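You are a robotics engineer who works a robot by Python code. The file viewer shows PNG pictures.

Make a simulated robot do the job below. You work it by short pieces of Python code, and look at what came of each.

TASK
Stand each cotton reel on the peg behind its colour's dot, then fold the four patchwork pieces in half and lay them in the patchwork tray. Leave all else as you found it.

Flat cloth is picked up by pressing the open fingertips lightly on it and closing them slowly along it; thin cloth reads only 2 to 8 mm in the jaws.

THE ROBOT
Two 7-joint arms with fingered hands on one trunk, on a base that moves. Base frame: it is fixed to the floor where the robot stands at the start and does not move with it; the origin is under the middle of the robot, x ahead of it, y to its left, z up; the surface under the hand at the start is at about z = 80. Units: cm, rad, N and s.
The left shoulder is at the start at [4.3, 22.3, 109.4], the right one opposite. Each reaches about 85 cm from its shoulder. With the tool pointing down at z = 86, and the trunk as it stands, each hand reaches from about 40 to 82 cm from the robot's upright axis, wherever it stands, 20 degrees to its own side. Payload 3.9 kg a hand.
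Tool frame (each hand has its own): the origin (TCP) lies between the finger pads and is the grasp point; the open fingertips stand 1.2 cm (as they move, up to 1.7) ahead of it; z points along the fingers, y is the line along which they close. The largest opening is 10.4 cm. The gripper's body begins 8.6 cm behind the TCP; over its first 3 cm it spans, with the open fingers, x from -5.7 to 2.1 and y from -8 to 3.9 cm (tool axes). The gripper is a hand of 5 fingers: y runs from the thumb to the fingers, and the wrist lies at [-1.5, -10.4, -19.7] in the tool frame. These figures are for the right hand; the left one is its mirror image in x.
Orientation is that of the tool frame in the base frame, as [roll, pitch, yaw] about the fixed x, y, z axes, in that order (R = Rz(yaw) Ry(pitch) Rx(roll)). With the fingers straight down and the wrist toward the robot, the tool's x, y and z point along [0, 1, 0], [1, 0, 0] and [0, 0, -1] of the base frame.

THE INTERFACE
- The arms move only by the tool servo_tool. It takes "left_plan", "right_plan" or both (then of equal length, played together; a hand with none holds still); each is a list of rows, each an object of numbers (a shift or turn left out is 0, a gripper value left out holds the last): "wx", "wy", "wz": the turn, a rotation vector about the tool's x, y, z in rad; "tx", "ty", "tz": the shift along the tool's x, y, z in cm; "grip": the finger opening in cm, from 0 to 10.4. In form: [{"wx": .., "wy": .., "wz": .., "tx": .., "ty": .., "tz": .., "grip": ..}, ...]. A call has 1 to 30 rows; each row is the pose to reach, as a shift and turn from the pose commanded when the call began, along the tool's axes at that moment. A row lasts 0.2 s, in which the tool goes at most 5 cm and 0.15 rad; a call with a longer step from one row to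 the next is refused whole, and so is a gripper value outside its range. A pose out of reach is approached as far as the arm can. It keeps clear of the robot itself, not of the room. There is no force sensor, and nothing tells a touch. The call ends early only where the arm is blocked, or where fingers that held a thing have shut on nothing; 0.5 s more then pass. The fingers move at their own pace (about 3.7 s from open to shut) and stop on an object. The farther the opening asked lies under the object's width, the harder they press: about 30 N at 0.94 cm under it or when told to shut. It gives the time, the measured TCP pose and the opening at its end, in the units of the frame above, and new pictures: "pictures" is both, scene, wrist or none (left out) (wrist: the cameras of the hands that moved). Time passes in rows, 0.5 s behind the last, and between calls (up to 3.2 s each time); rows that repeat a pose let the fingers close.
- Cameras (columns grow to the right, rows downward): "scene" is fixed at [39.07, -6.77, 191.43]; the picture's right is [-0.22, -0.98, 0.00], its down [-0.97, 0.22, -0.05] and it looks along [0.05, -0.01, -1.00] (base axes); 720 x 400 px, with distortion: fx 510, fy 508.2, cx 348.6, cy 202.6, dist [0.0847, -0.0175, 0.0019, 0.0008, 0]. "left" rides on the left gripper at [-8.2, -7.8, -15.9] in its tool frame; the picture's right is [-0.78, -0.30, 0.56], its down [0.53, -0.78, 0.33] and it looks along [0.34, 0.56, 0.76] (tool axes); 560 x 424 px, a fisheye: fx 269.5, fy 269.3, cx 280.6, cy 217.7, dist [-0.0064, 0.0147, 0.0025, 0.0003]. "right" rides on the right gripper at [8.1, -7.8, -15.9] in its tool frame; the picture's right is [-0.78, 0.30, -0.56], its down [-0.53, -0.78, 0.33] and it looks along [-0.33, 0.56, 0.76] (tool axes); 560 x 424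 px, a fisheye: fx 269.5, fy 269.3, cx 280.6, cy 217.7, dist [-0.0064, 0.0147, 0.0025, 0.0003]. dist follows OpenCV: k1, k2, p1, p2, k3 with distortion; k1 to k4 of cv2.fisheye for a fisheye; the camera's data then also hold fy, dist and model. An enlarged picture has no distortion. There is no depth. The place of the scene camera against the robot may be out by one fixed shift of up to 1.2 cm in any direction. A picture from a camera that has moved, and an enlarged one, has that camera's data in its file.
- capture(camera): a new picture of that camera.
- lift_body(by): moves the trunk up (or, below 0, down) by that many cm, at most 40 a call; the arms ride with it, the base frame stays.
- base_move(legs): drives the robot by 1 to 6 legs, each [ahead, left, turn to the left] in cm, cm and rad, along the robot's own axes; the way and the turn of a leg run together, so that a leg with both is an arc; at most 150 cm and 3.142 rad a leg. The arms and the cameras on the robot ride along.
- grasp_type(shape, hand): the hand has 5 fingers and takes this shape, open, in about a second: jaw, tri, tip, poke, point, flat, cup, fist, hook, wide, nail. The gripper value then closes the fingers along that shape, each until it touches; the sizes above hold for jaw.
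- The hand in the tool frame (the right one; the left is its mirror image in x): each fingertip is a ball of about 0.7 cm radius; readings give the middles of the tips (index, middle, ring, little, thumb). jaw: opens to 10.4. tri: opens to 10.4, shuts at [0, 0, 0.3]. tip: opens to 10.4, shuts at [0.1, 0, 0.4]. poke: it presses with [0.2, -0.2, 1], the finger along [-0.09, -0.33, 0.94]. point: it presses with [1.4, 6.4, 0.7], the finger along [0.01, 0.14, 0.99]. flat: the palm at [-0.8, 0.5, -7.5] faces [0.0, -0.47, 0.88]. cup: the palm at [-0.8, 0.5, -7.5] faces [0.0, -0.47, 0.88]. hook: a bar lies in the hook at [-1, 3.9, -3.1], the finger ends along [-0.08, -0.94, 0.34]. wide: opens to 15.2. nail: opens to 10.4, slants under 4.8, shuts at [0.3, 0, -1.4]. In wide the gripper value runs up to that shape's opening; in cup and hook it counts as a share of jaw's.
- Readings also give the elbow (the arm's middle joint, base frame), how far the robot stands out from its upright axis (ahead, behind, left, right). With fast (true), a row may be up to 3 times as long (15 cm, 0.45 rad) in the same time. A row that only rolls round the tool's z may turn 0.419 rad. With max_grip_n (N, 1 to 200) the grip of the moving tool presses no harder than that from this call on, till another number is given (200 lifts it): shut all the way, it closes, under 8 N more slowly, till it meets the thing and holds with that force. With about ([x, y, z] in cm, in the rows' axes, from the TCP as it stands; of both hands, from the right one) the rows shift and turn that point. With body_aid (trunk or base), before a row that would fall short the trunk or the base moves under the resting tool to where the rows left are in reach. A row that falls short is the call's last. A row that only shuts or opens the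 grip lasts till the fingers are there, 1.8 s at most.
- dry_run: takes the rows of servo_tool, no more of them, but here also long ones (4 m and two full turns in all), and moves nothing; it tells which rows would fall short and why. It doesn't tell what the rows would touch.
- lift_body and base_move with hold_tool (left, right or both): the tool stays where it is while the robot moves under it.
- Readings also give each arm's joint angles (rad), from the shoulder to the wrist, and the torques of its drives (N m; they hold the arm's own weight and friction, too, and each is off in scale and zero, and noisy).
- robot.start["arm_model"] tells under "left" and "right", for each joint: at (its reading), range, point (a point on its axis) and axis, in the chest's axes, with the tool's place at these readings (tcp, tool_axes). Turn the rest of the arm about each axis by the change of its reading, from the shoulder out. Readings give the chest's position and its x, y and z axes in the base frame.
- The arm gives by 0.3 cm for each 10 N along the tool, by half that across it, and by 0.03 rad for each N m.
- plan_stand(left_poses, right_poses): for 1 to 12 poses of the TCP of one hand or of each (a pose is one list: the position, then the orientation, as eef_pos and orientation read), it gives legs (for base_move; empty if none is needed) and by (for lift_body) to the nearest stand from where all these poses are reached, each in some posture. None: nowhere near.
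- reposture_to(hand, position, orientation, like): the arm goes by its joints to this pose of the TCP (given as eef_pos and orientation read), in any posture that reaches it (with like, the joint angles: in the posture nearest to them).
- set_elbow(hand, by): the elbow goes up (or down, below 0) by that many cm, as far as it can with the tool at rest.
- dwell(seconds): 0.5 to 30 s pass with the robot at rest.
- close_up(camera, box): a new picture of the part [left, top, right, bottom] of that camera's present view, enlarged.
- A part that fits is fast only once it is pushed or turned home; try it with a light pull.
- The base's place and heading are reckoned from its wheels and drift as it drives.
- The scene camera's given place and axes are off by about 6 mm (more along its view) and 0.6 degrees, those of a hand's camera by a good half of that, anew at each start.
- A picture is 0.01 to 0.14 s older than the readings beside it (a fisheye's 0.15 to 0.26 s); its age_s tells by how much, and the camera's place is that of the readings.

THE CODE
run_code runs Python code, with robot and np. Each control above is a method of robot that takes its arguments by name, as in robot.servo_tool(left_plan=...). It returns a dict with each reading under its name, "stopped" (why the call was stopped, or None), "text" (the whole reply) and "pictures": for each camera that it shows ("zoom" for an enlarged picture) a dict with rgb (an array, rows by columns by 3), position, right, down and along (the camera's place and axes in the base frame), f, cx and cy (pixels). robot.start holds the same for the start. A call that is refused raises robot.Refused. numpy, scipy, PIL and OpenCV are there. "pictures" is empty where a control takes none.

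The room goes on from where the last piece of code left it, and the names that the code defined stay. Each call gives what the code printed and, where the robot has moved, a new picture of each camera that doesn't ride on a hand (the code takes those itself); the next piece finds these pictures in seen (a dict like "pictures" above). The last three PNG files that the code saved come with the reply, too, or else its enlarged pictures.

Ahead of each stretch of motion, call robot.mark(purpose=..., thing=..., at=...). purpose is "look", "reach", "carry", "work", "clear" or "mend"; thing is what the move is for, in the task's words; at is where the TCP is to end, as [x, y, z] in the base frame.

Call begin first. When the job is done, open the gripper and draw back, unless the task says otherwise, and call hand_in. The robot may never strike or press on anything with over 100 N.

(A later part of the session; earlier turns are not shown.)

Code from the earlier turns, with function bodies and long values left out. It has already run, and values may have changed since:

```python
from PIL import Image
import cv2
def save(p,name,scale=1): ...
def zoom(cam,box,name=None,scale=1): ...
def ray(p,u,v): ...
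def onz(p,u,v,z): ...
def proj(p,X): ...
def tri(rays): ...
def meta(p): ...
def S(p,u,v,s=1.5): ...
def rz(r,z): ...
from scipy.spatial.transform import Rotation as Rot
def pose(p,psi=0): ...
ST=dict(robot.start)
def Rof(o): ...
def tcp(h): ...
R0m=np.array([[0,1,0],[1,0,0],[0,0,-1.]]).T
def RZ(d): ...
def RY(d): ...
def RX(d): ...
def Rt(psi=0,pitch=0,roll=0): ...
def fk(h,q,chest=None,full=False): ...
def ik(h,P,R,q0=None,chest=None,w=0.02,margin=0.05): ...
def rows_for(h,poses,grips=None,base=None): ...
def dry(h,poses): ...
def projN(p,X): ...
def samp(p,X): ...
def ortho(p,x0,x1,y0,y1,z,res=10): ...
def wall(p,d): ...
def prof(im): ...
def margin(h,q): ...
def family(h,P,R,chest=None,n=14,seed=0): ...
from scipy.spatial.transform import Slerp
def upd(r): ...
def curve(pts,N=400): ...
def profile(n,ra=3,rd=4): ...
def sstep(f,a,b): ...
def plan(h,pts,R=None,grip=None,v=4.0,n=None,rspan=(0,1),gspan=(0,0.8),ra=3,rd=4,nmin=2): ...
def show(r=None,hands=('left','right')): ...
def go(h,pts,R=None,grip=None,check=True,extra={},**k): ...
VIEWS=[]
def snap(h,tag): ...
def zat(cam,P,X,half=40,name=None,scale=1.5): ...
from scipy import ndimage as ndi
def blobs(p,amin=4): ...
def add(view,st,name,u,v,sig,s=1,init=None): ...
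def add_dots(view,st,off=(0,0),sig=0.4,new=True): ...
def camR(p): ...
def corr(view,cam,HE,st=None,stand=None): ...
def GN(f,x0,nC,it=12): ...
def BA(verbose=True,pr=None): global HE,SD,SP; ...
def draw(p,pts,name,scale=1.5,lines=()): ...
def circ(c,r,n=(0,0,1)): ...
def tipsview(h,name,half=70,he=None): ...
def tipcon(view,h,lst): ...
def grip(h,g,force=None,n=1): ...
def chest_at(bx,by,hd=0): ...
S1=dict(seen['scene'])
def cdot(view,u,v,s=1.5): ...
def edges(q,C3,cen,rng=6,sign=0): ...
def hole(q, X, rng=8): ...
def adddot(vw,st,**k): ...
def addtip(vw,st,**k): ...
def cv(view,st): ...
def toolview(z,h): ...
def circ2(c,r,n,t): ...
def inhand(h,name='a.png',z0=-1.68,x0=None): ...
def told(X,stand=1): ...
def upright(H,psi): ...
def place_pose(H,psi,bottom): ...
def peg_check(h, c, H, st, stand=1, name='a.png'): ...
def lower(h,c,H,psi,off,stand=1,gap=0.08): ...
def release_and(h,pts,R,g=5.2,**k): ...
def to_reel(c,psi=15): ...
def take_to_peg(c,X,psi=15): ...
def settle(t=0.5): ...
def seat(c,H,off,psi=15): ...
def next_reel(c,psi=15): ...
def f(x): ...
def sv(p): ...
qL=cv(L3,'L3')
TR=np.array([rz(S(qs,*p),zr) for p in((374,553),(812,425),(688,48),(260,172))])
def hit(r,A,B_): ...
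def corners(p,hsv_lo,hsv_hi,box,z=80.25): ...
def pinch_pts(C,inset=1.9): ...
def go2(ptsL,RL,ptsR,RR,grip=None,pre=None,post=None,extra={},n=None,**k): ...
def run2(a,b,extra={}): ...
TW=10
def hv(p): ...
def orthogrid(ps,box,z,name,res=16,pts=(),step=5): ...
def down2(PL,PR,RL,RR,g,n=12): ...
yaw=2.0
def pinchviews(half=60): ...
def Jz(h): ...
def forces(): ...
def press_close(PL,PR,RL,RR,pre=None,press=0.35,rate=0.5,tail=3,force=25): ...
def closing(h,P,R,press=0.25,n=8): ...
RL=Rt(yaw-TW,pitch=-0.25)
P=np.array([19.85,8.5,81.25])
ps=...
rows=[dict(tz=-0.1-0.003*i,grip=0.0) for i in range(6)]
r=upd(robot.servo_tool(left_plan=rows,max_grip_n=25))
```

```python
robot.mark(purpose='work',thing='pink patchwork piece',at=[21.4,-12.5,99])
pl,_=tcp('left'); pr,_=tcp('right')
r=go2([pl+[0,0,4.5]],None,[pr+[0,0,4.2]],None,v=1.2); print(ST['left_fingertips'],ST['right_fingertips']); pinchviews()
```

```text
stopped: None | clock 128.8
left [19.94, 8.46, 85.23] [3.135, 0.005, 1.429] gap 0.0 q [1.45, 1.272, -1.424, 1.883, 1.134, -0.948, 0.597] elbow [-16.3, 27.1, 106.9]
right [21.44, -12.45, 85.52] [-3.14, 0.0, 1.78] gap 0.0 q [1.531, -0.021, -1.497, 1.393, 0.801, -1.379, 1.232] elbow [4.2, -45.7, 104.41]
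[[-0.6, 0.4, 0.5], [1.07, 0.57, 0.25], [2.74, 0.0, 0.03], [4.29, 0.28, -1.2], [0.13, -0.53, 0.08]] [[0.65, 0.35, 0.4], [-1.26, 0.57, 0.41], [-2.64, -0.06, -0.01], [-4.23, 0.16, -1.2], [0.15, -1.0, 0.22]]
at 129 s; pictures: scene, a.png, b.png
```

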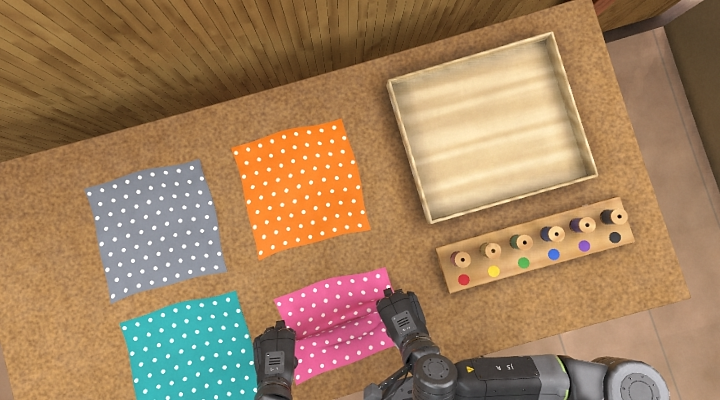

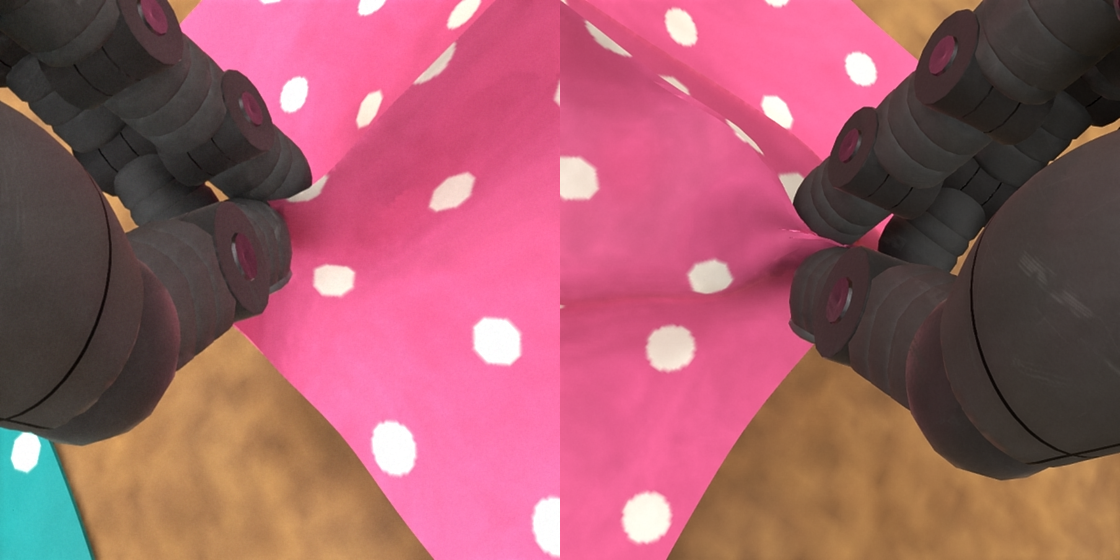

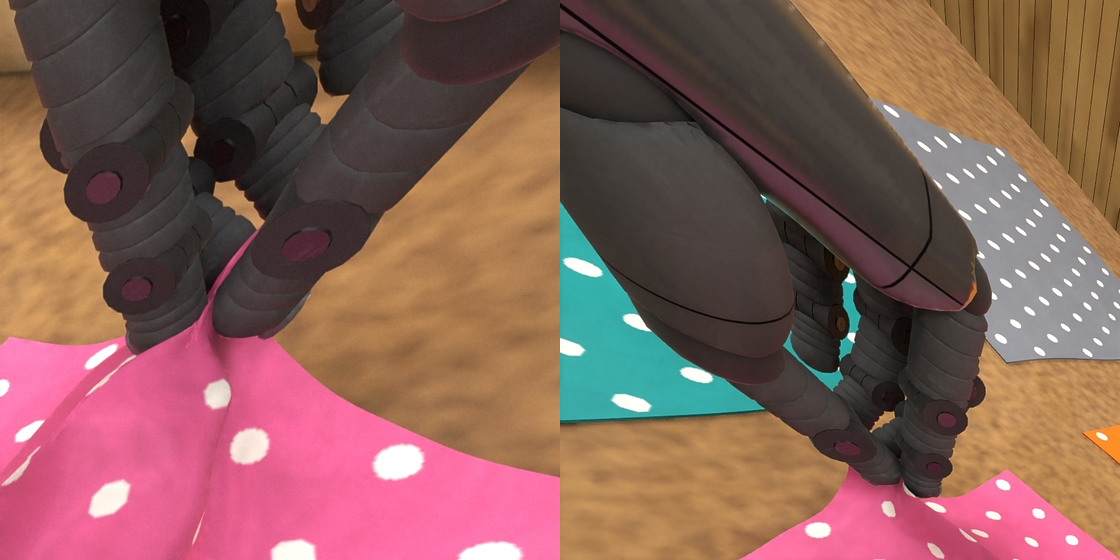

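```python
pl,_=tcp('left'); pr,_=tcp('right')
r=go2([[pl[0],pl[1],98.5]],Rt(yaw-TW),[[pr[0],pr[1],98.5]],Rt(yaw+TW),v=2.0); print(ST['left_fingertips'],ST['right_fingertips'])
def bothviews(X=None,half=150):
    ims=[]
    for h in('left','right'):
        P=snap(h,'cloth'); ims.append(P['rgb'])
    Image.fromarray(np.hstack(ims)).resize((1568,594),Image.LANCZOS).save('c.png')
pinchviews(); bothviews()
```

```text
stopped: None | clock 132.0
left [19.93, 8.37, 98.46] [-3.14, 0.0, 1.429] gap 0.0 q [1.71, 1.237, -1.311, 1.85, 1.354, -1.271, 0.497] elbow [-15.0, 26.7, 110.2]
right [21.43, -12.46, 98.49] [-3.14, 0.0, 1.78] gap 0.0 q [1.876, -0.024, -1.524, 1.358, 1.152, -1.401, 1.204] elbow [3.9, -45.6, 115.6]
[[-0.6, 0.4, 0.5], [1.07, 0.57, 0.25], [2.74, 0.0, 0.03], [4.29, 0.28, -1.2], [0.13, -0.53, 0.08]] [[0.65, 0.35, 0.4], [-1.26, 0.57, 0.41], [-2.64, -0.06, -0.01], [-4.23, 0.16, -1.2], [0.15, -1.0, 0.22]]
at 132 s; pictures: scene, a.png, b.png, c.png
```

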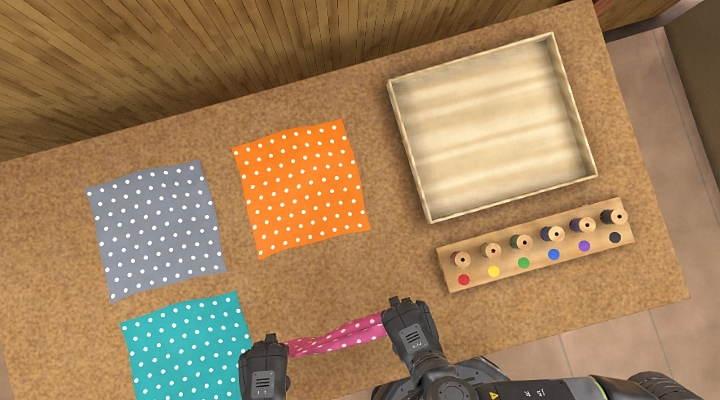

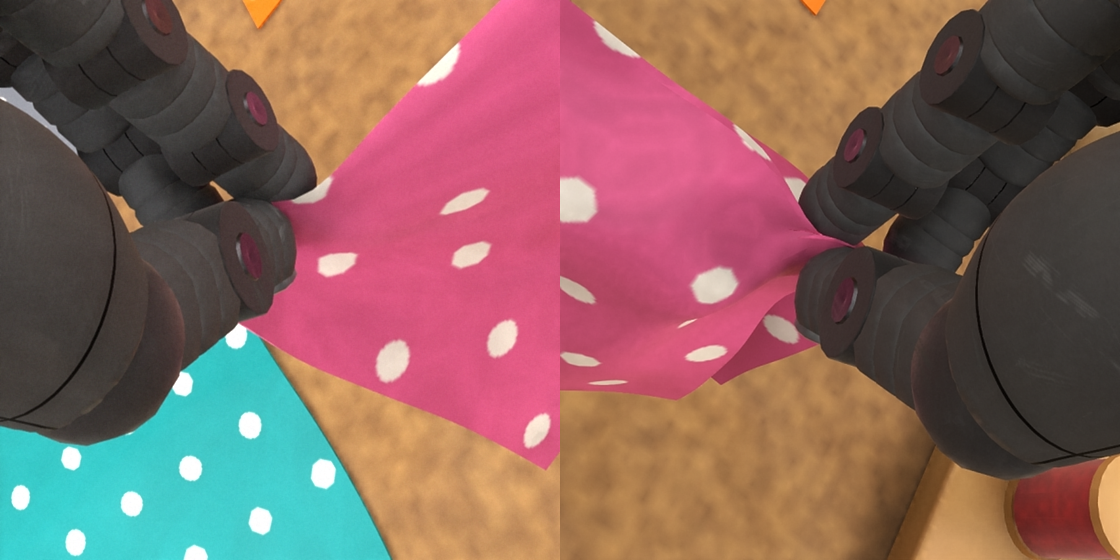

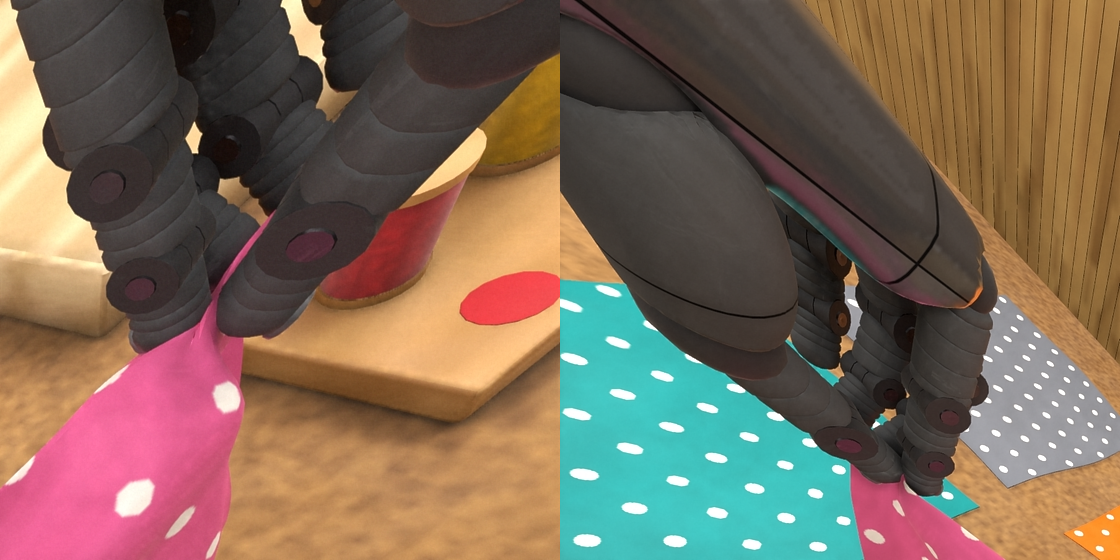

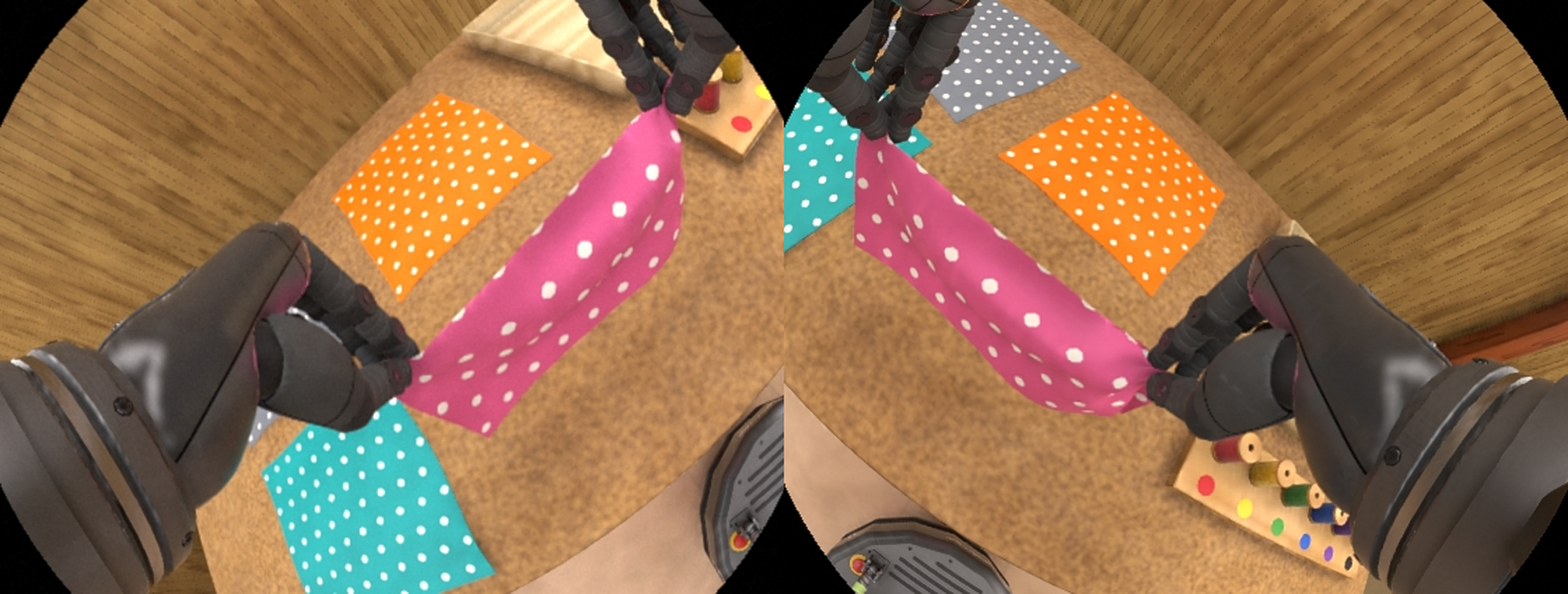

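```python
from scipy.optimize import minimize
RES=5; BOX=(5,78,-75,60)
def tabletex(p,box=BOX,maxr=None):
    O=ortho(p,*box,80.2,RES); hs=cv2.cvtColor(O,cv2.COLOR_RGB2HSV).astype(int)
    m=(hs[...,0]>=9)&(hs[...,0]<=22)&(hs[...,1]>85)&(hs[...,1]<185)&(hs[...,2]>70)
    xs=np.arange(box[1],box[0],-1/RES);ys=np.arange(box[3],box[2],-1/RES); X,Y=np.meshgrid(xs,ys,indexing='ij')
    m&=(X>8.3-0.05*Y+0.5)&(X<72.5-0.05*Y-0.5)&(Y>-68)&~((X>19)&(X<74)&(Y<-19)&(Y>-66))
    if maxr: m&=np.hypot(X-p['position'][0],Y-p['position'][1])<maxr
    m=ndi.binary_erosion(m,iterations=4); g=np.log(O.astype(float).mean(2)+5); w=m.astype(float)
    sm=lambda s: ndi.gaussian_filter(g*w,s)/(ndi.gaussian_filter(w,s)+1e-6)
    return np.clip(sm(1.0)-sm(4.0),-.08,.08)*w,m,X,Y
SZs=[sv(dict(zoom('scene',b))) for b in ([0,100,260,400],[160,60,460,400],[300,150,720,400],[330,0,720,220])]
REF=np.zeros_like(tabletex(sv(S1))[0]); RW=np.zeros_like(REF)
for p in SZs+[sv(S1)]:
    t,m,_,_=tabletex(p); REF+=t; RW+=m
REF/=np.maximum(RW,1)
def locate(views,init=(0,0),rng=4):
    pts=[];val=[]
    for p in views:
        t,m,X,Y=tabletex(hv(p),maxr=48); pts.append(np.c_[X[m],Y[m]]);val.append(t[m])
    pts=np.vstack(pts)[::2];val=np.concatenate(val)[::2]; c=np.array([30,-30.])
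    def sc(x):
        R=RZ(x[2])[:2,:2]; Q=(pts-c)@R.T+c+x[:2]; r=ndi.map_coordinates(REF,[(BOX[1]-Q[:,0])*RES,(BOX[3]-Q[:,1])*RES],order=1)
        return -(r@val)/np.sqrt((r@r)*(val@val)+1e-12)
    G=[(sc(np.array([a,b,t])),a,b,t) for a in np.arange(-rng,rng+.1,.4)+init[0] for b in np.arange(-rng,rng+.1,.4)+init[1] for t in (-1,0,1)]
    s=minimize(sc,min(G)[1:],method='Nelder-Mead',options=dict(xatol=.01,fatol=1e-4,initial_simplex=np.array(min(G)[1:])+np.vstack([np.zeros(3),0.2*np.eye(3)])))
    print('stand offset',s.x,'ncc',round(-s.fun,2),'n',len(val)); return s.x
x=locate(VIEWS[-2:])
TC=TR.mean(0)[:2]; TY=3.75; U=RZ(TY)[:2,0]; Vv=RZ(TY)[:2,1]; FLOOR=80.75
def trayp(u,v,z): return np.r_[TC+u*U+v*Vv,z]
for bx,by in((-3,-35),(-1,-34)):
    ch=chest_at(bx,by); print(bx,by)
    for h,s in(('left',1),('right',-1)):
        for u,z,pit in((13,97,0),(13,93,-5),(1.5,82.7,-20),(-13,93,0),(-1.5,82.7,15)):
            q,e=ik(h,trayp(u,10.4*s,z),RZ(TY)@RY(pit)@RZ(-s*TW)@R0m,qL,ch); print('  ',h,u,z,q,round(e,2),margin(h,q),fk(h,q,ch,True)[2][3])
```

```text
stand offset [0.86 0.29 0.02] ncc 0.8 n 19989
-3 -35
Traceback (most recent call last):
  File "code64", line 36, in <module>
    q,e=ik(h,trayp(u,10.4*s,z),RZ(TY)@RY(pit)@RZ(-s*TW)@R0m,qL,ch); print('  ',h,u,z,q,round(e,2),margin(h,q),fk(h,q,ch,True)[2][3])
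        ~~^^^^^^^^^^^^^^^^^^^^^^^^^^^^^^^^^^^^^^^^^^^^^^^^^^^^^^^^
  File "code8", line 30, in ik
    s=least_squares(f,np.clip(q0,lo+1e-3,hi-1e-3),bounds=(lo,hi),max_nfev=60)
                      ~~~~~~~^^^^^^^^^^^^^^^^^^^^
TypeError: '>=' not supported between instances of 'dict' and 'float'
at 132 s; pictures: 394_zoom.png, 395_zoom.png, 396_zoom.png
```

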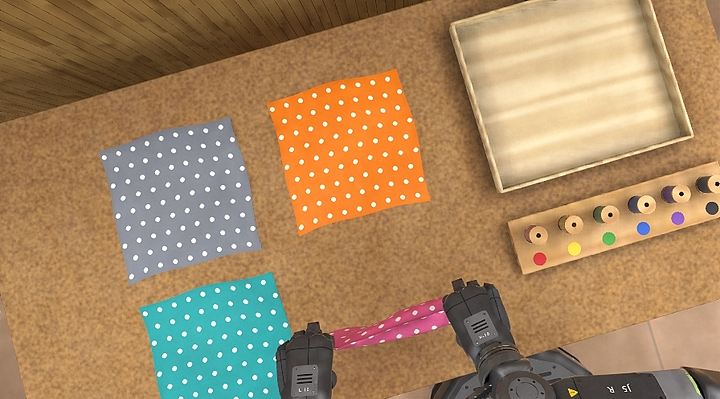

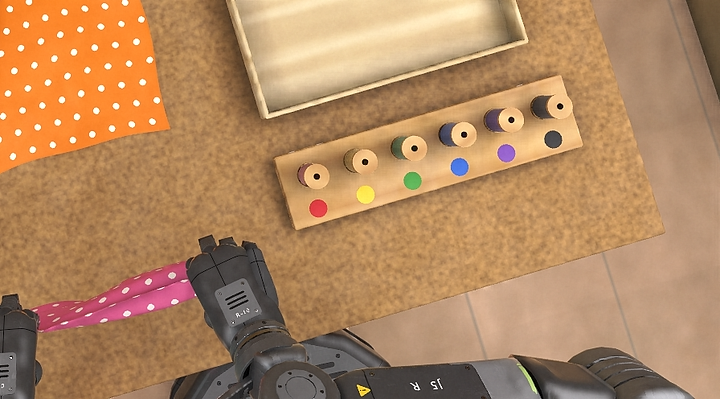

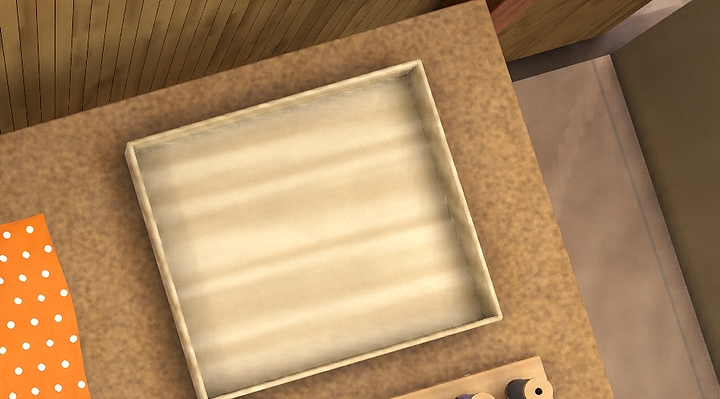

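```python
QN=np.array([1.6,0.4,-1.4,1.5,1.1,-1.2,0.8])
def Rh(s,yaw,pit=0): return RZ(yaw)@RY(pit)@RZ(-s*TW)@R0m
for bx,by in((-4,-36),(-8,-36)):
    ch=chest_at(bx,by); print(bx,by)
    for h,s in(('left',1),('right',-1)):
        for u,z,pit in((13,97,0),(13,93,-5),(1.5,82.7,-20),(-13,93,0),(-1.5,82.7,15)):
            q,e=ik(h,trayp(u,10.4*s,z),Rh(s,TY,pit),QN,ch); print('  ',h,u,z,q,round(e,2),margin(h,q),fk(h,q,ch,True)[2][3])
```

```text
-4 -36
   left 13 97 [ 1.74  0.19 -1.39  0.94  1.11 -1.24  0.67] 0.0 (0.59, 2) [ 33.35  -8.73 111.3 ]
   left 13 93 [ 1.66  0.25 -1.44  1.09  0.97 -1.14  0.8 ] 0.0 (0.65, 2) [ 33.08  -6.72 108.78]
   left 1.5 82.7 [ 1.34  0.47 -1.5   1.79  0.28 -1.29  1.33] 0.0 (0.72, 6) [29.19  0.05 99.03]
   left -13 93 [ 1.68  0.5  -1.45  2.13  0.99 -1.63  1.47] 0.0 (0.38, 6) [ 30.57   0.94 109.3 ]
   left -1.5 82.7 [ 1.51  0.39 -1.47  1.48  1.11 -1.34  1.02] 0.0 (0.67, 6) [ 31.47  -2.35 104.07]
   right 13 97 [ 1.7   0.39 -1.32  0.95  1.24 -1.17  0.32] 0.0 (0.8, 2) [ 31.98 -68.41 110.45]
   right 13 93 [ 1.63  0.47 -1.37  1.1   1.14 -1.03  0.44] 0.0 (0.87, 2) [ 31.06 -70.73 108.06]
   right 1.5 82.7 [ 1.26  0.82 -1.38  1.84  0.4  -0.92  1.06] 0.0 (0.68, 4) [ 22.78 -80.29  99.94]
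   right -13 93 [ 1.61  0.99 -1.35  2.22  1.09 -1.35  1.01] 0.0 (0.29, 4) [ 20.49 -84.04 108.36]
   right -1.5 82.7 [ 1.49  0.67 -1.44  1.51  1.23 -1.23  0.64] 0.0 (0.78, 6) [ 27.47 -76.43 104.57]
-8 -36
   left 13 97 [ 1.76  0.01 -1.36  0.53  1.16 -1.15  0.44] 0.0 (0.41, 2) [ 29.56 -14.53 111.94]
   left 13 93 [ 1.67  0.12 -1.43  0.78  1.04 -1.05  0.63] 0.0 (0.52, 2) [ 29.64 -10.99 109.15]
   left 1.5 82.7 [ 1.36  0.43 -1.49  1.62  0.31 -1.18  1.28] 0.0 (0.82, 6) [25.95 -1.29 99.55]
   left -13 93 [ 1.67  0.49 -1.44  2.    0.98 -1.56  1.36] 0.0 (0.44, 6) [ 26.7    0.66 109.02]
   left -1.5 82.7 [ 1.52  0.32 -1.46  1.27  1.13 -1.3   0.89] 0.0 (0.71, 6) [ 28.22  -4.68 104.24]
   right 13 97 [ 1.73  0.2  -1.27  0.53  1.27 -1.12  0.08] 0.0 (0.5, 4) [ 29.42 -62.23 111.43]
   right 13 93 [ 1.64  0.32 -1.33  0.78  1.2  -0.98  0.24] 0.0 (0.72, 2) [ 28.68 -66.1  108.39]
   right 1.5 82.7 [ 1.29  0.75 -1.38  1.67  0.46 -0.85  0.99] 0.0 (0.84, 4) [ 20.58 -78.49 100.09]
   right -13 93 [ 1.61  0.94 -1.36  2.07  1.09 -1.31  0.93] 0.0 (0.44, 4) [ 18.03 -82.82 108.25]
   right -1.5 82.7 [ 1.5   0.57 -1.41  1.3   1.26 -1.22  0.52] 0.0 (0.79, 6) [ 25.16 -73.73 104.4 ]
at 132 s; pictures: none, as the robot has not moved
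```

```python
OFF=np.array([0.86,0.29,0.0])
def told2(X):
    X=np.array(X,float); c=np.array([30,-30.]); Y=X.copy(); Y[:2]=RZ(-OFF[2])[:2,:2]@(X[:2]-OFF[:2]-c)+c; return Y
def true2(X):
    X=np.array(X,float); c=np.array([30,-30.]); Y=X.copy(); Y[:2]=RZ(OFF[2])[:2,:2]@(X[:2]-c)+c+OFF[:2]; return Y
def drive(bx,by,hd=0.0,via=()):
    b=ST['robot x, y, heading']; cur=np.array(b[:2]); th=b[2]; legs=[]
    for i,p in enumerate(list(via)+[(bx,by)]):
        t=told2([p[0],p[1],0])[:2]; d=RZ(-np.degrees(th))[:2,:2]@(t-cur); turn=0.0
        if i==len(via):
            turn=float(np.radians(hd-OFF[2])-th); turn=turn if abs(turn)>0.03 else 0.0
        legs.append([float(d[0]),float(d[1]),turn]); cur=t
    print('legs',legs); r=upd(robot.base_move(legs=legs)); show(r); print(ST['robot x, y, heading'],ST['chest position']); return r
def reloc():
    global OFF
    vs=[snap(h,'loc') for h in('left','right')]; OFF=locate(vs,OFF[:2]); Image.fromarray(np.hstack([v['rgb'] for v in vs])).resize((1568,594),Image.LANCZOS).save('c.png'); return vs
robot.mark(purpose='carry',thing='pink patchwork piece',at=[float(x) for x in trayp(1.5,-10.4,82.7)])
r=drive(-5,-35); vs=reloc(); print(ST['left_fingertips'],ST['right_fingertips'])
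```

```text
legs [[27.11077384622132, -9.012332742361547, 0.0]]
stopped: None | clock 134.9
left [47.93, -1.2, 98.4] [-3.138, -0.002, 1.429] gap 0.0 q [1.71, 1.236, -1.311, 1.848, 1.353, -1.271, 0.497] elbow [12.9, 17.1, 110.1]
right [49.44, -22.1, 98.42] [-3.138, -0.002, 1.78] gap 0.0 q [1.874, -0.023, -1.524, 1.36, 1.152, -1.401, 1.203] elbow [31.8, -55.2, 115.6]
[-4.78, -35.46, -0.008] [-3.83, -35.08, 109.72]
stand offset [ 0.15  0.74 -0.01] ncc 0.91 n 14346
[[-0.6, 0.4, 0.5], [1.07, 0.57, 0.25], [2.74, 0.0, 0.03], [4.29, 0.28, -1.2], [0.13, -0.53, 0.08]] [[0.65, 0.35, 0.4], [-1.26, 0.57, 0.41], [-2.64, -0.06, -0.01], [-4.23, 0.16, -1.2], [0.15, -1.0, 0.22]]
at 135 s; pictures: scene, c.png
```

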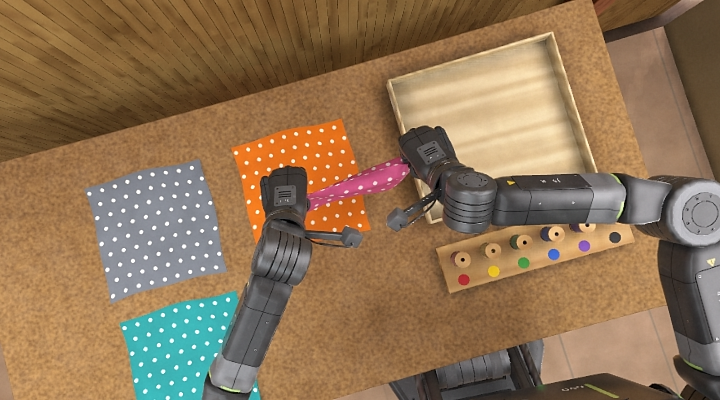

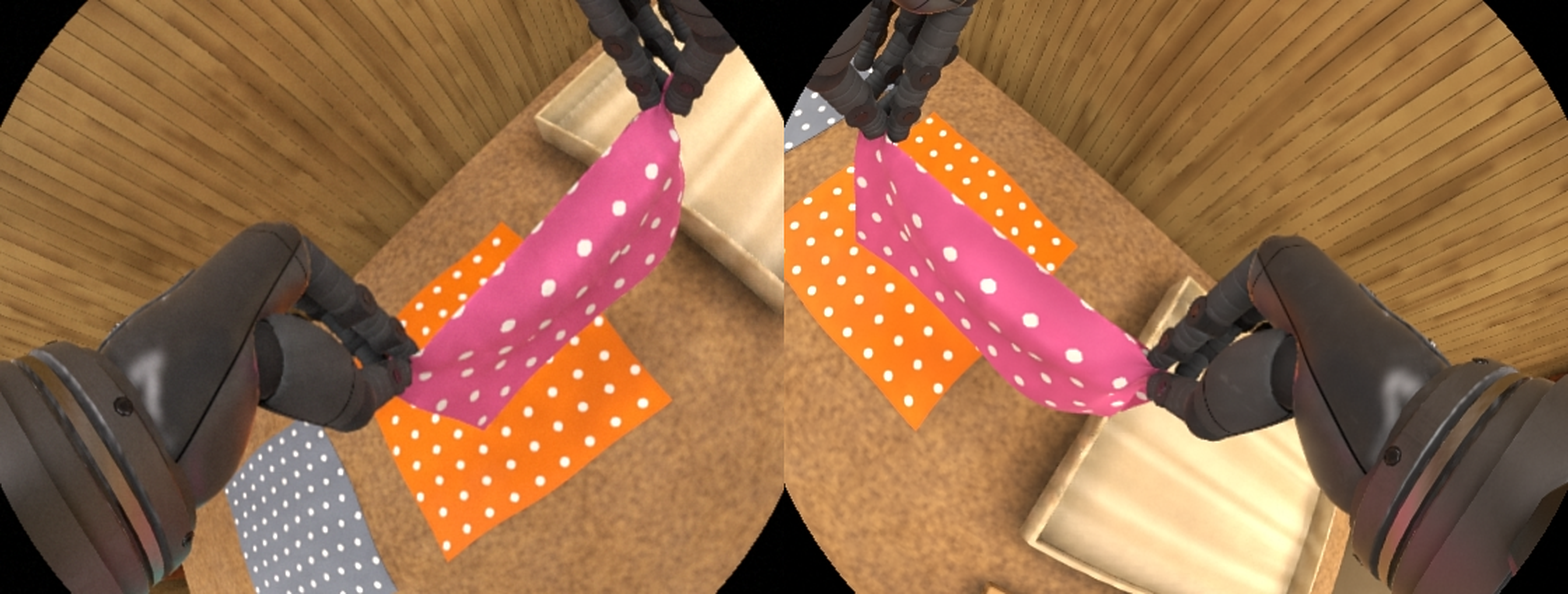

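```python
def pair_rows(cpts,yaw_line,pitch,sep=None,v=3.5,n=None,pspan=(0,1),ra=3,rd=5,dz=0.0,yaw_hand=None):
    (pl,Rl),(pr,Rr)=tcp('left'),tcp('right'); c0=(pl+pr)/2; d0=pl-pr
    sep=np.linalg.norm(d0[:2]) if sep is None else sep; yl=yaw_line-OFF[2]
    d1=np.r_[RZ(yl)[:2,1]*sep,dz]; yh=yl if yaw_hand is None else yaw_hand
    C,s=curve([c0]+[told2(p) for p in cpts]); m=n or 2
    while True:
        f=profile(m,ra,rd); P=np.stack([np.interp(f*s[-1],s,C[:,j]) for j in range(3)],1)
        if n or np.linalg.norm(np.diff(np.vstack([c0,P]),axis=0),axis=1).max()<=v: break
        m+=1
    w=sstep(f,*pspan); out=[]
    for h,sg,R in(('left',1,Rl),('right',-1,Rr)):
        RR=Slerp([0,1],Rot.from_matrix([R,Rh(sg,yh,pitch)]))(w).as_matrix()
        out.append(rows_for(h,[(P[i]+sg*(d0+(d1-d0)*sstep(f[i],0,0.6))/2,RR[i]) for i in range(m)]))
    return out
r=run2(*pair_rows([trayp(11,4,99),trayp(12.6,0,98),trayp(12.6,0,94.3)],TY,0,sep=21.0))
print(ST['left_fingertips'],ST['right_fingertips']); bothviews(); zoom('scene',[370,20,620,235],'a.png',1.5);
```

```text
stopped: None | clock 139.8
left [66.16, -30.9, 94.43] [-3.14, -0.003, 1.463] gap 0.0 q [1.712, 0.195, -1.428, 0.956, 1.096, -1.199, 0.71] elbow [32.6, -8.9, 110.5]
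right [67.57, -51.82, 94.38] [3.142, -0.002, 1.81] gap 0.0 q [1.717, 0.405, -1.445, 0.942, 1.318, -1.079, 0.323] elbow [30.4, -69.0, 110.6]
[[-0.6, 0.4, 0.5], [1.07, 0.57, 0.25], [2.74, 0.0, 0.03], [4.29, 0.28, -1.2], [0.13, -0.53, 0.08]] [[0.65, 0.35, 0.4], [-1.26, 0.57, 0.41], [-2.64, -0.06, -0.01], [-4.23, 0.16, -1.2], [0.15, -1.0, 0.22]]
at 140 s; pictures: scene, c.png, a.png
```

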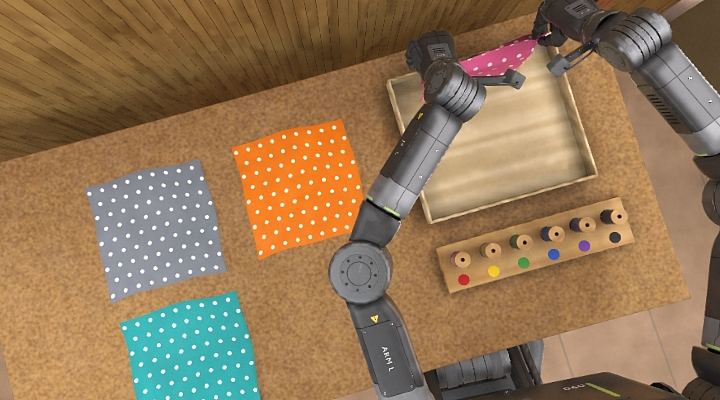

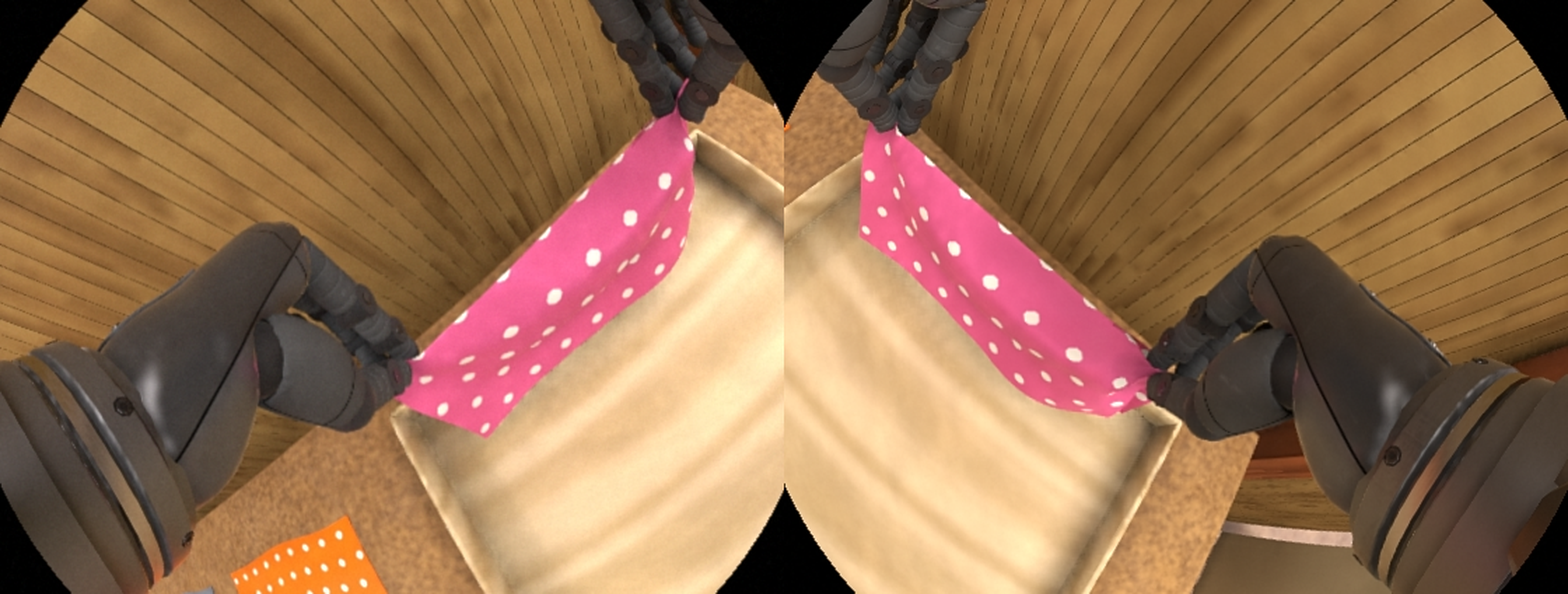

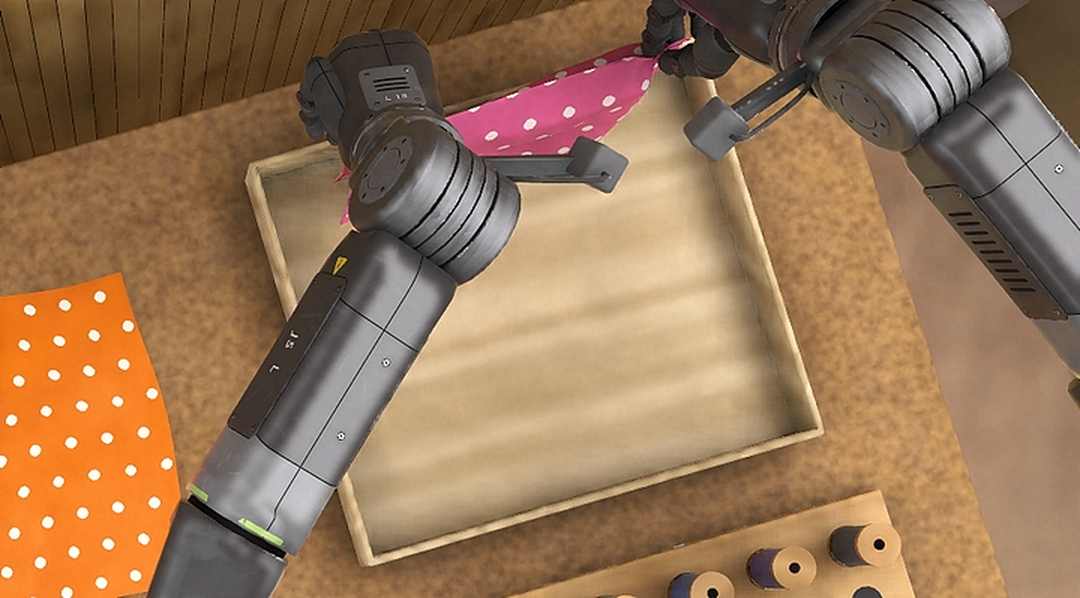

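```python
def hvt(p):
    q=dict(hv(p)); R=RZ(OFF[2]); q.update(position=true2(q['position']),right=R@q['right'],down=R@q['down'],along=R@q['along']); return q
def uvz(X): return np.array([(X[:2]-TC)@U,(X[:2]-TC)@Vv,X[2]])
def two(pl_,pr_): 
    X,e=tri([S(hvt(VIEWS[-2]),*pl_,1.4),S(hvt(VIEWS[-1]),pr_[0]-784,pr_[1],1.4)]); return uvz(X),e
print('near-left corner',two((487,438),(861,237)))
for a_,b_ in(((484,428),(866,231)),((477,402),(891,246)),((508,398),(917,272)),((599,318),(1019,378)),((628,293),(1047,403))): print(two(a_,b_))
ims=[zat(h,VIEWS[i],told2(trayp(11,v,84)),70)['rgb'] for h,i,v in(('left',-2,-10),('right',-1,-10))]
Image.fromarray(np.hstack(ims)).save('a.png')
```

```text
near-left corner (array([ 9.71, 12.01, 81.97]), [0.06, 0.06])
(array([10.08, 11.37, 83.35]), [0.0, 0.0])
(array([13.04, 11.85, 77.96]), [0.82, 0.82])
(array([15.16, 11.44, 67.97]), [0.05, 0.05])
(array([22.29, -6.65, 40.28]), [1.04, 1.04])
(array([ 21.47, -13.55,  41.98]), [0.94, 0.94])
at 140 s; pictures: a.png
```

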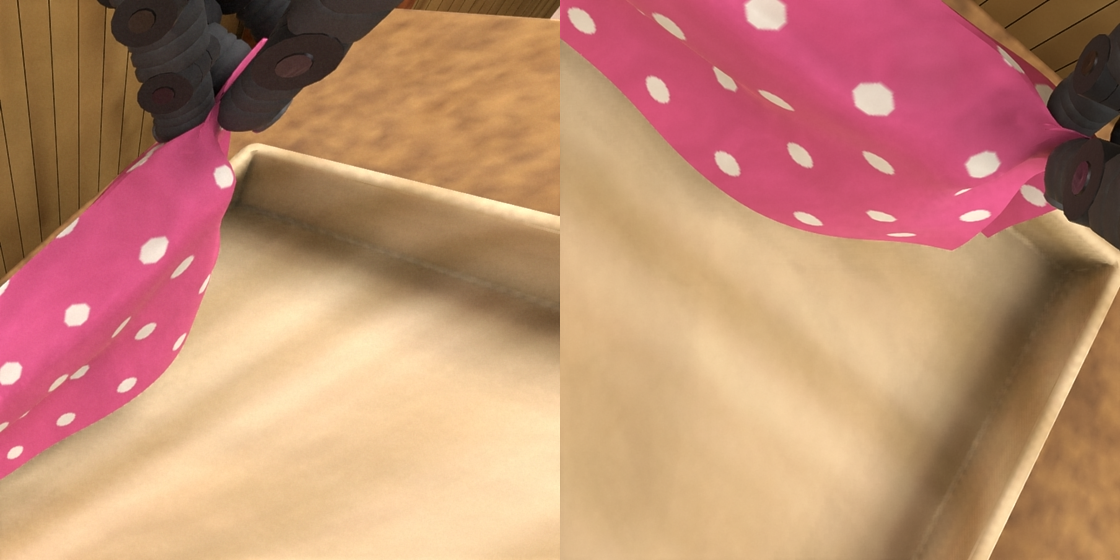

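```python
def lay_pts(u_touch,dirn,zf,L=12.2,zend=1.85,k=0.14):
    # dirn -1: the fold travels toward the robot
    pts=[]
    th_end=np.arccos((zend-0.45)/L)
    for th in np.linspace(0,th_end,6):
        r_=L*(1-k*np.sin(2*th))*(1-0.02*(th<0.1)); pts.append(trayp(u_touch+dirn*r_*np.sin(th),0,zf+0.45+r_*np.cos(th)))
    return pts
pts=lay_pts(12.8,-1,FLOOR+0.05)
pts[-1]=trayp(0.9,0,82.7)
print([uvz(p) for p in pts])
r=run2(*pair_rows([trayp(15.0,0,94.0)],TY,-8,n=4,ra=2,rd=2))
r=run2(*pair_rows(pts,TY,-20,v=1.3,ra=2,rd=4))
print(ST['left_fingertips'],ST['right_fingertips']); pinchviews(); bothviews()
```

```text
[array([12.8 ,  0.  , 93.21]), array([ 9.57, -0.  , 92.04]), array([ 6.95, -0.  , 90.13]), array([ 4.74,  0.  , 88.  ]), array([ 2.73, -0.  , 85.58]), array([ 0.9, -0. , 82.7])]
stopped: None | clock 141.5
left [68.57, -30.65, 93.98] [3.0, -0.019, 1.463] gap 0.0 q [1.684, 0.218, -1.454, 0.995, 0.963, -1.077, 0.784] elbow [32.5, -8.2, 109.5]
right [69.97, -51.56, 93.95] [3.004, 0.024, 1.81] gap 0.0 q [1.684, 0.419, -1.45, 0.972, 1.213, -0.93, 0.374] elbow [30.3, -69.4, 109.5]
stopped: None | clock 145.4
left [54.53, -31.57, 82.78] [2.802, -0.058, 1.474] gap 0.0 q [1.452, 0.461, -1.639, 1.78, 0.333, -1.269, 1.45] elbow [29.6, -0.5, 102.3]
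right [55.86, -52.51, 82.75] [2.799, 0.059, 1.798] gap 0.0 q [1.389, 0.836, -1.543, 1.829, 0.414, -0.869, 1.148] elbow [21.9, -80.8, 102.5]
[[-0.68, 0.39, 0.52], [1.11, 0.44, 0.38], [2.74, 0.0, 0.03], [4.29, 0.28, -1.2], [-0.04, -0.5, 0.14]] [[0.65, 0.35, 0.4], [-1.17, 0.6, 0.43], [-2.64, -0.06, -0.01], [-4.23, 0.16, -1.2], [0.15, -1.0, 0.22]]
at 145 s; pictures: scene, a.png, b.png, c.png
```

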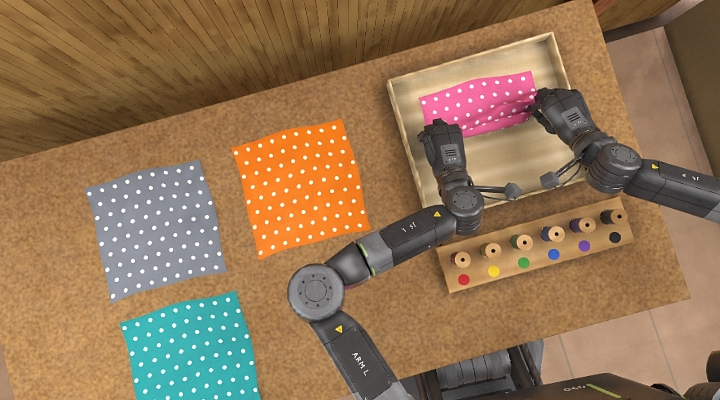

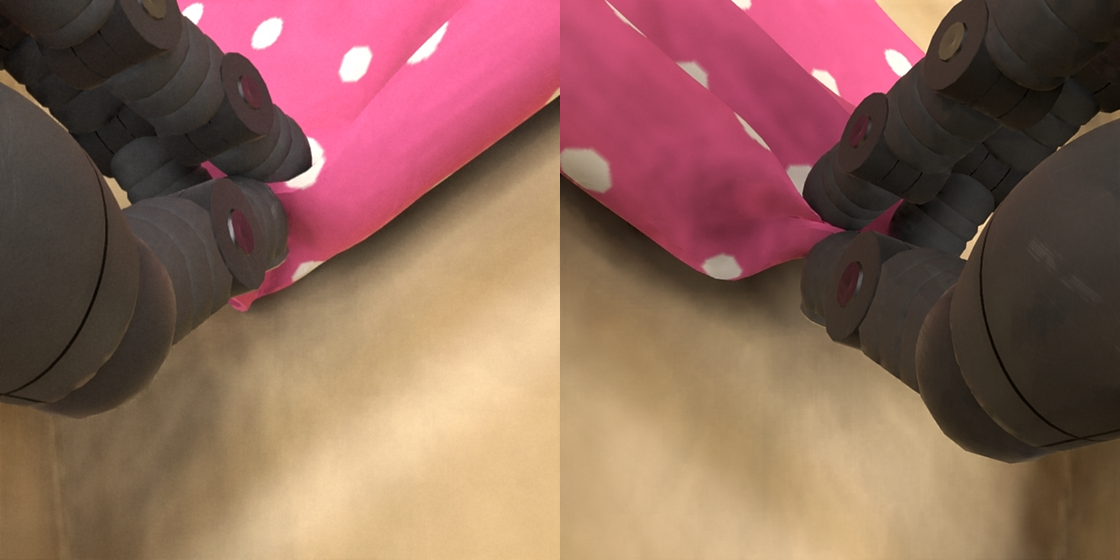

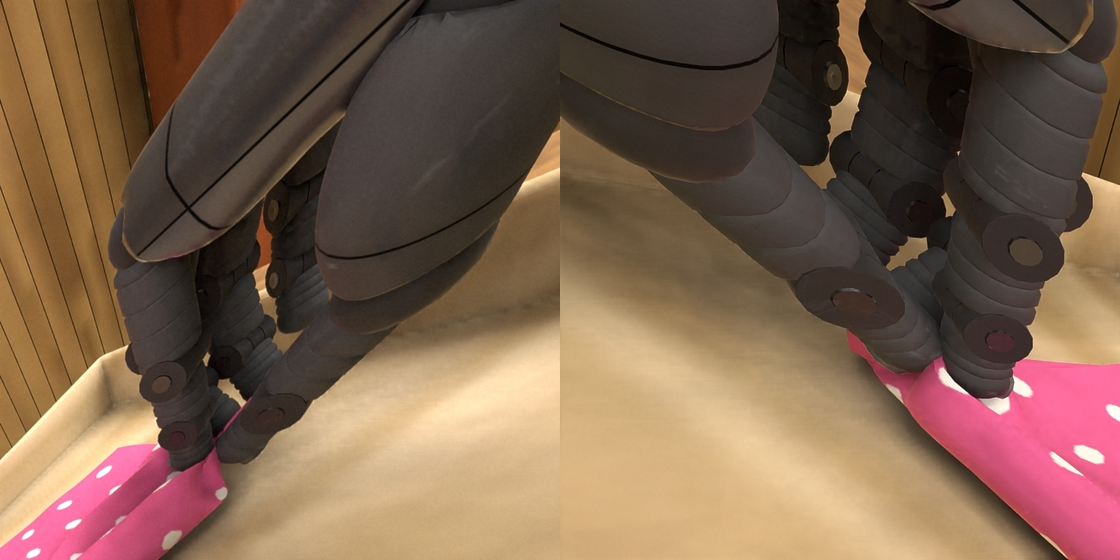

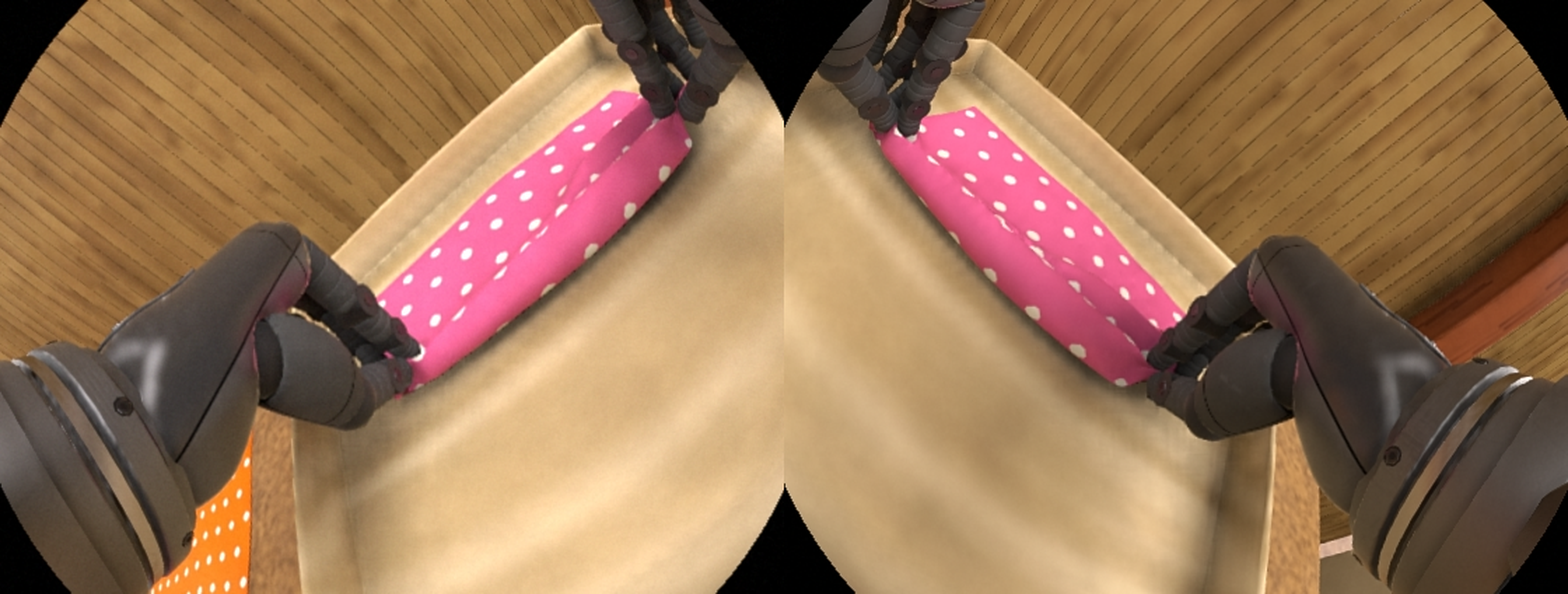

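```python
def trayview(ps,name,z=81.0,res=18,box=(-17,17,-19,19)):
    us=np.arange(box[1],box[0],-1/res);vs_=np.arange(box[3],box[2],-1/res);A,B=np.meshgrid(us,vs_,indexing='ij')
    X=np.stack([TC[0]+A*U[0]+B*Vv[0],TC[1]+A*U[1]+B*Vv[1],np.full_like(A,z)],-1); ims=[]
    for p in ps:
        im=samp(p,X).copy(); ov=im.copy()
        for u in range(-15,16,5): cv2.line(ov,(0,int((box[1]-u)*res)),(im.shape[1],int((box[1]-u)*res)),(255,255,255),1); cv2.putText(im,str(u),(2,int((box[1]-u)*res)-2),0,0.4,(0,0,0),1)
        for v in range(-15,16,5): cv2.line(ov,(int((box[3]-v)*res),0),(int((box[3]-v)*res),im.shape[0]),(255,255,255),1); cv2.putText(im,str(v),(int((box[3]-v)*res)+2,12),0,0.4,(0,0,0),1)
        ims.append(cv2.addWeighted(im,0.7,ov,0.3,0))
    Image.fromarray(np.hstack(ims)).save(name)
def trayscene(): return sv(dict(zoom('scene',[370,20,620,235])))
trayview([trayscene(),hvt(VIEWS[-2])],'a.png')
zoom('scene',[405,55,565,150],'b.png',1.5);
```

```text
at 145 s; pictures: a.png, b.png
```

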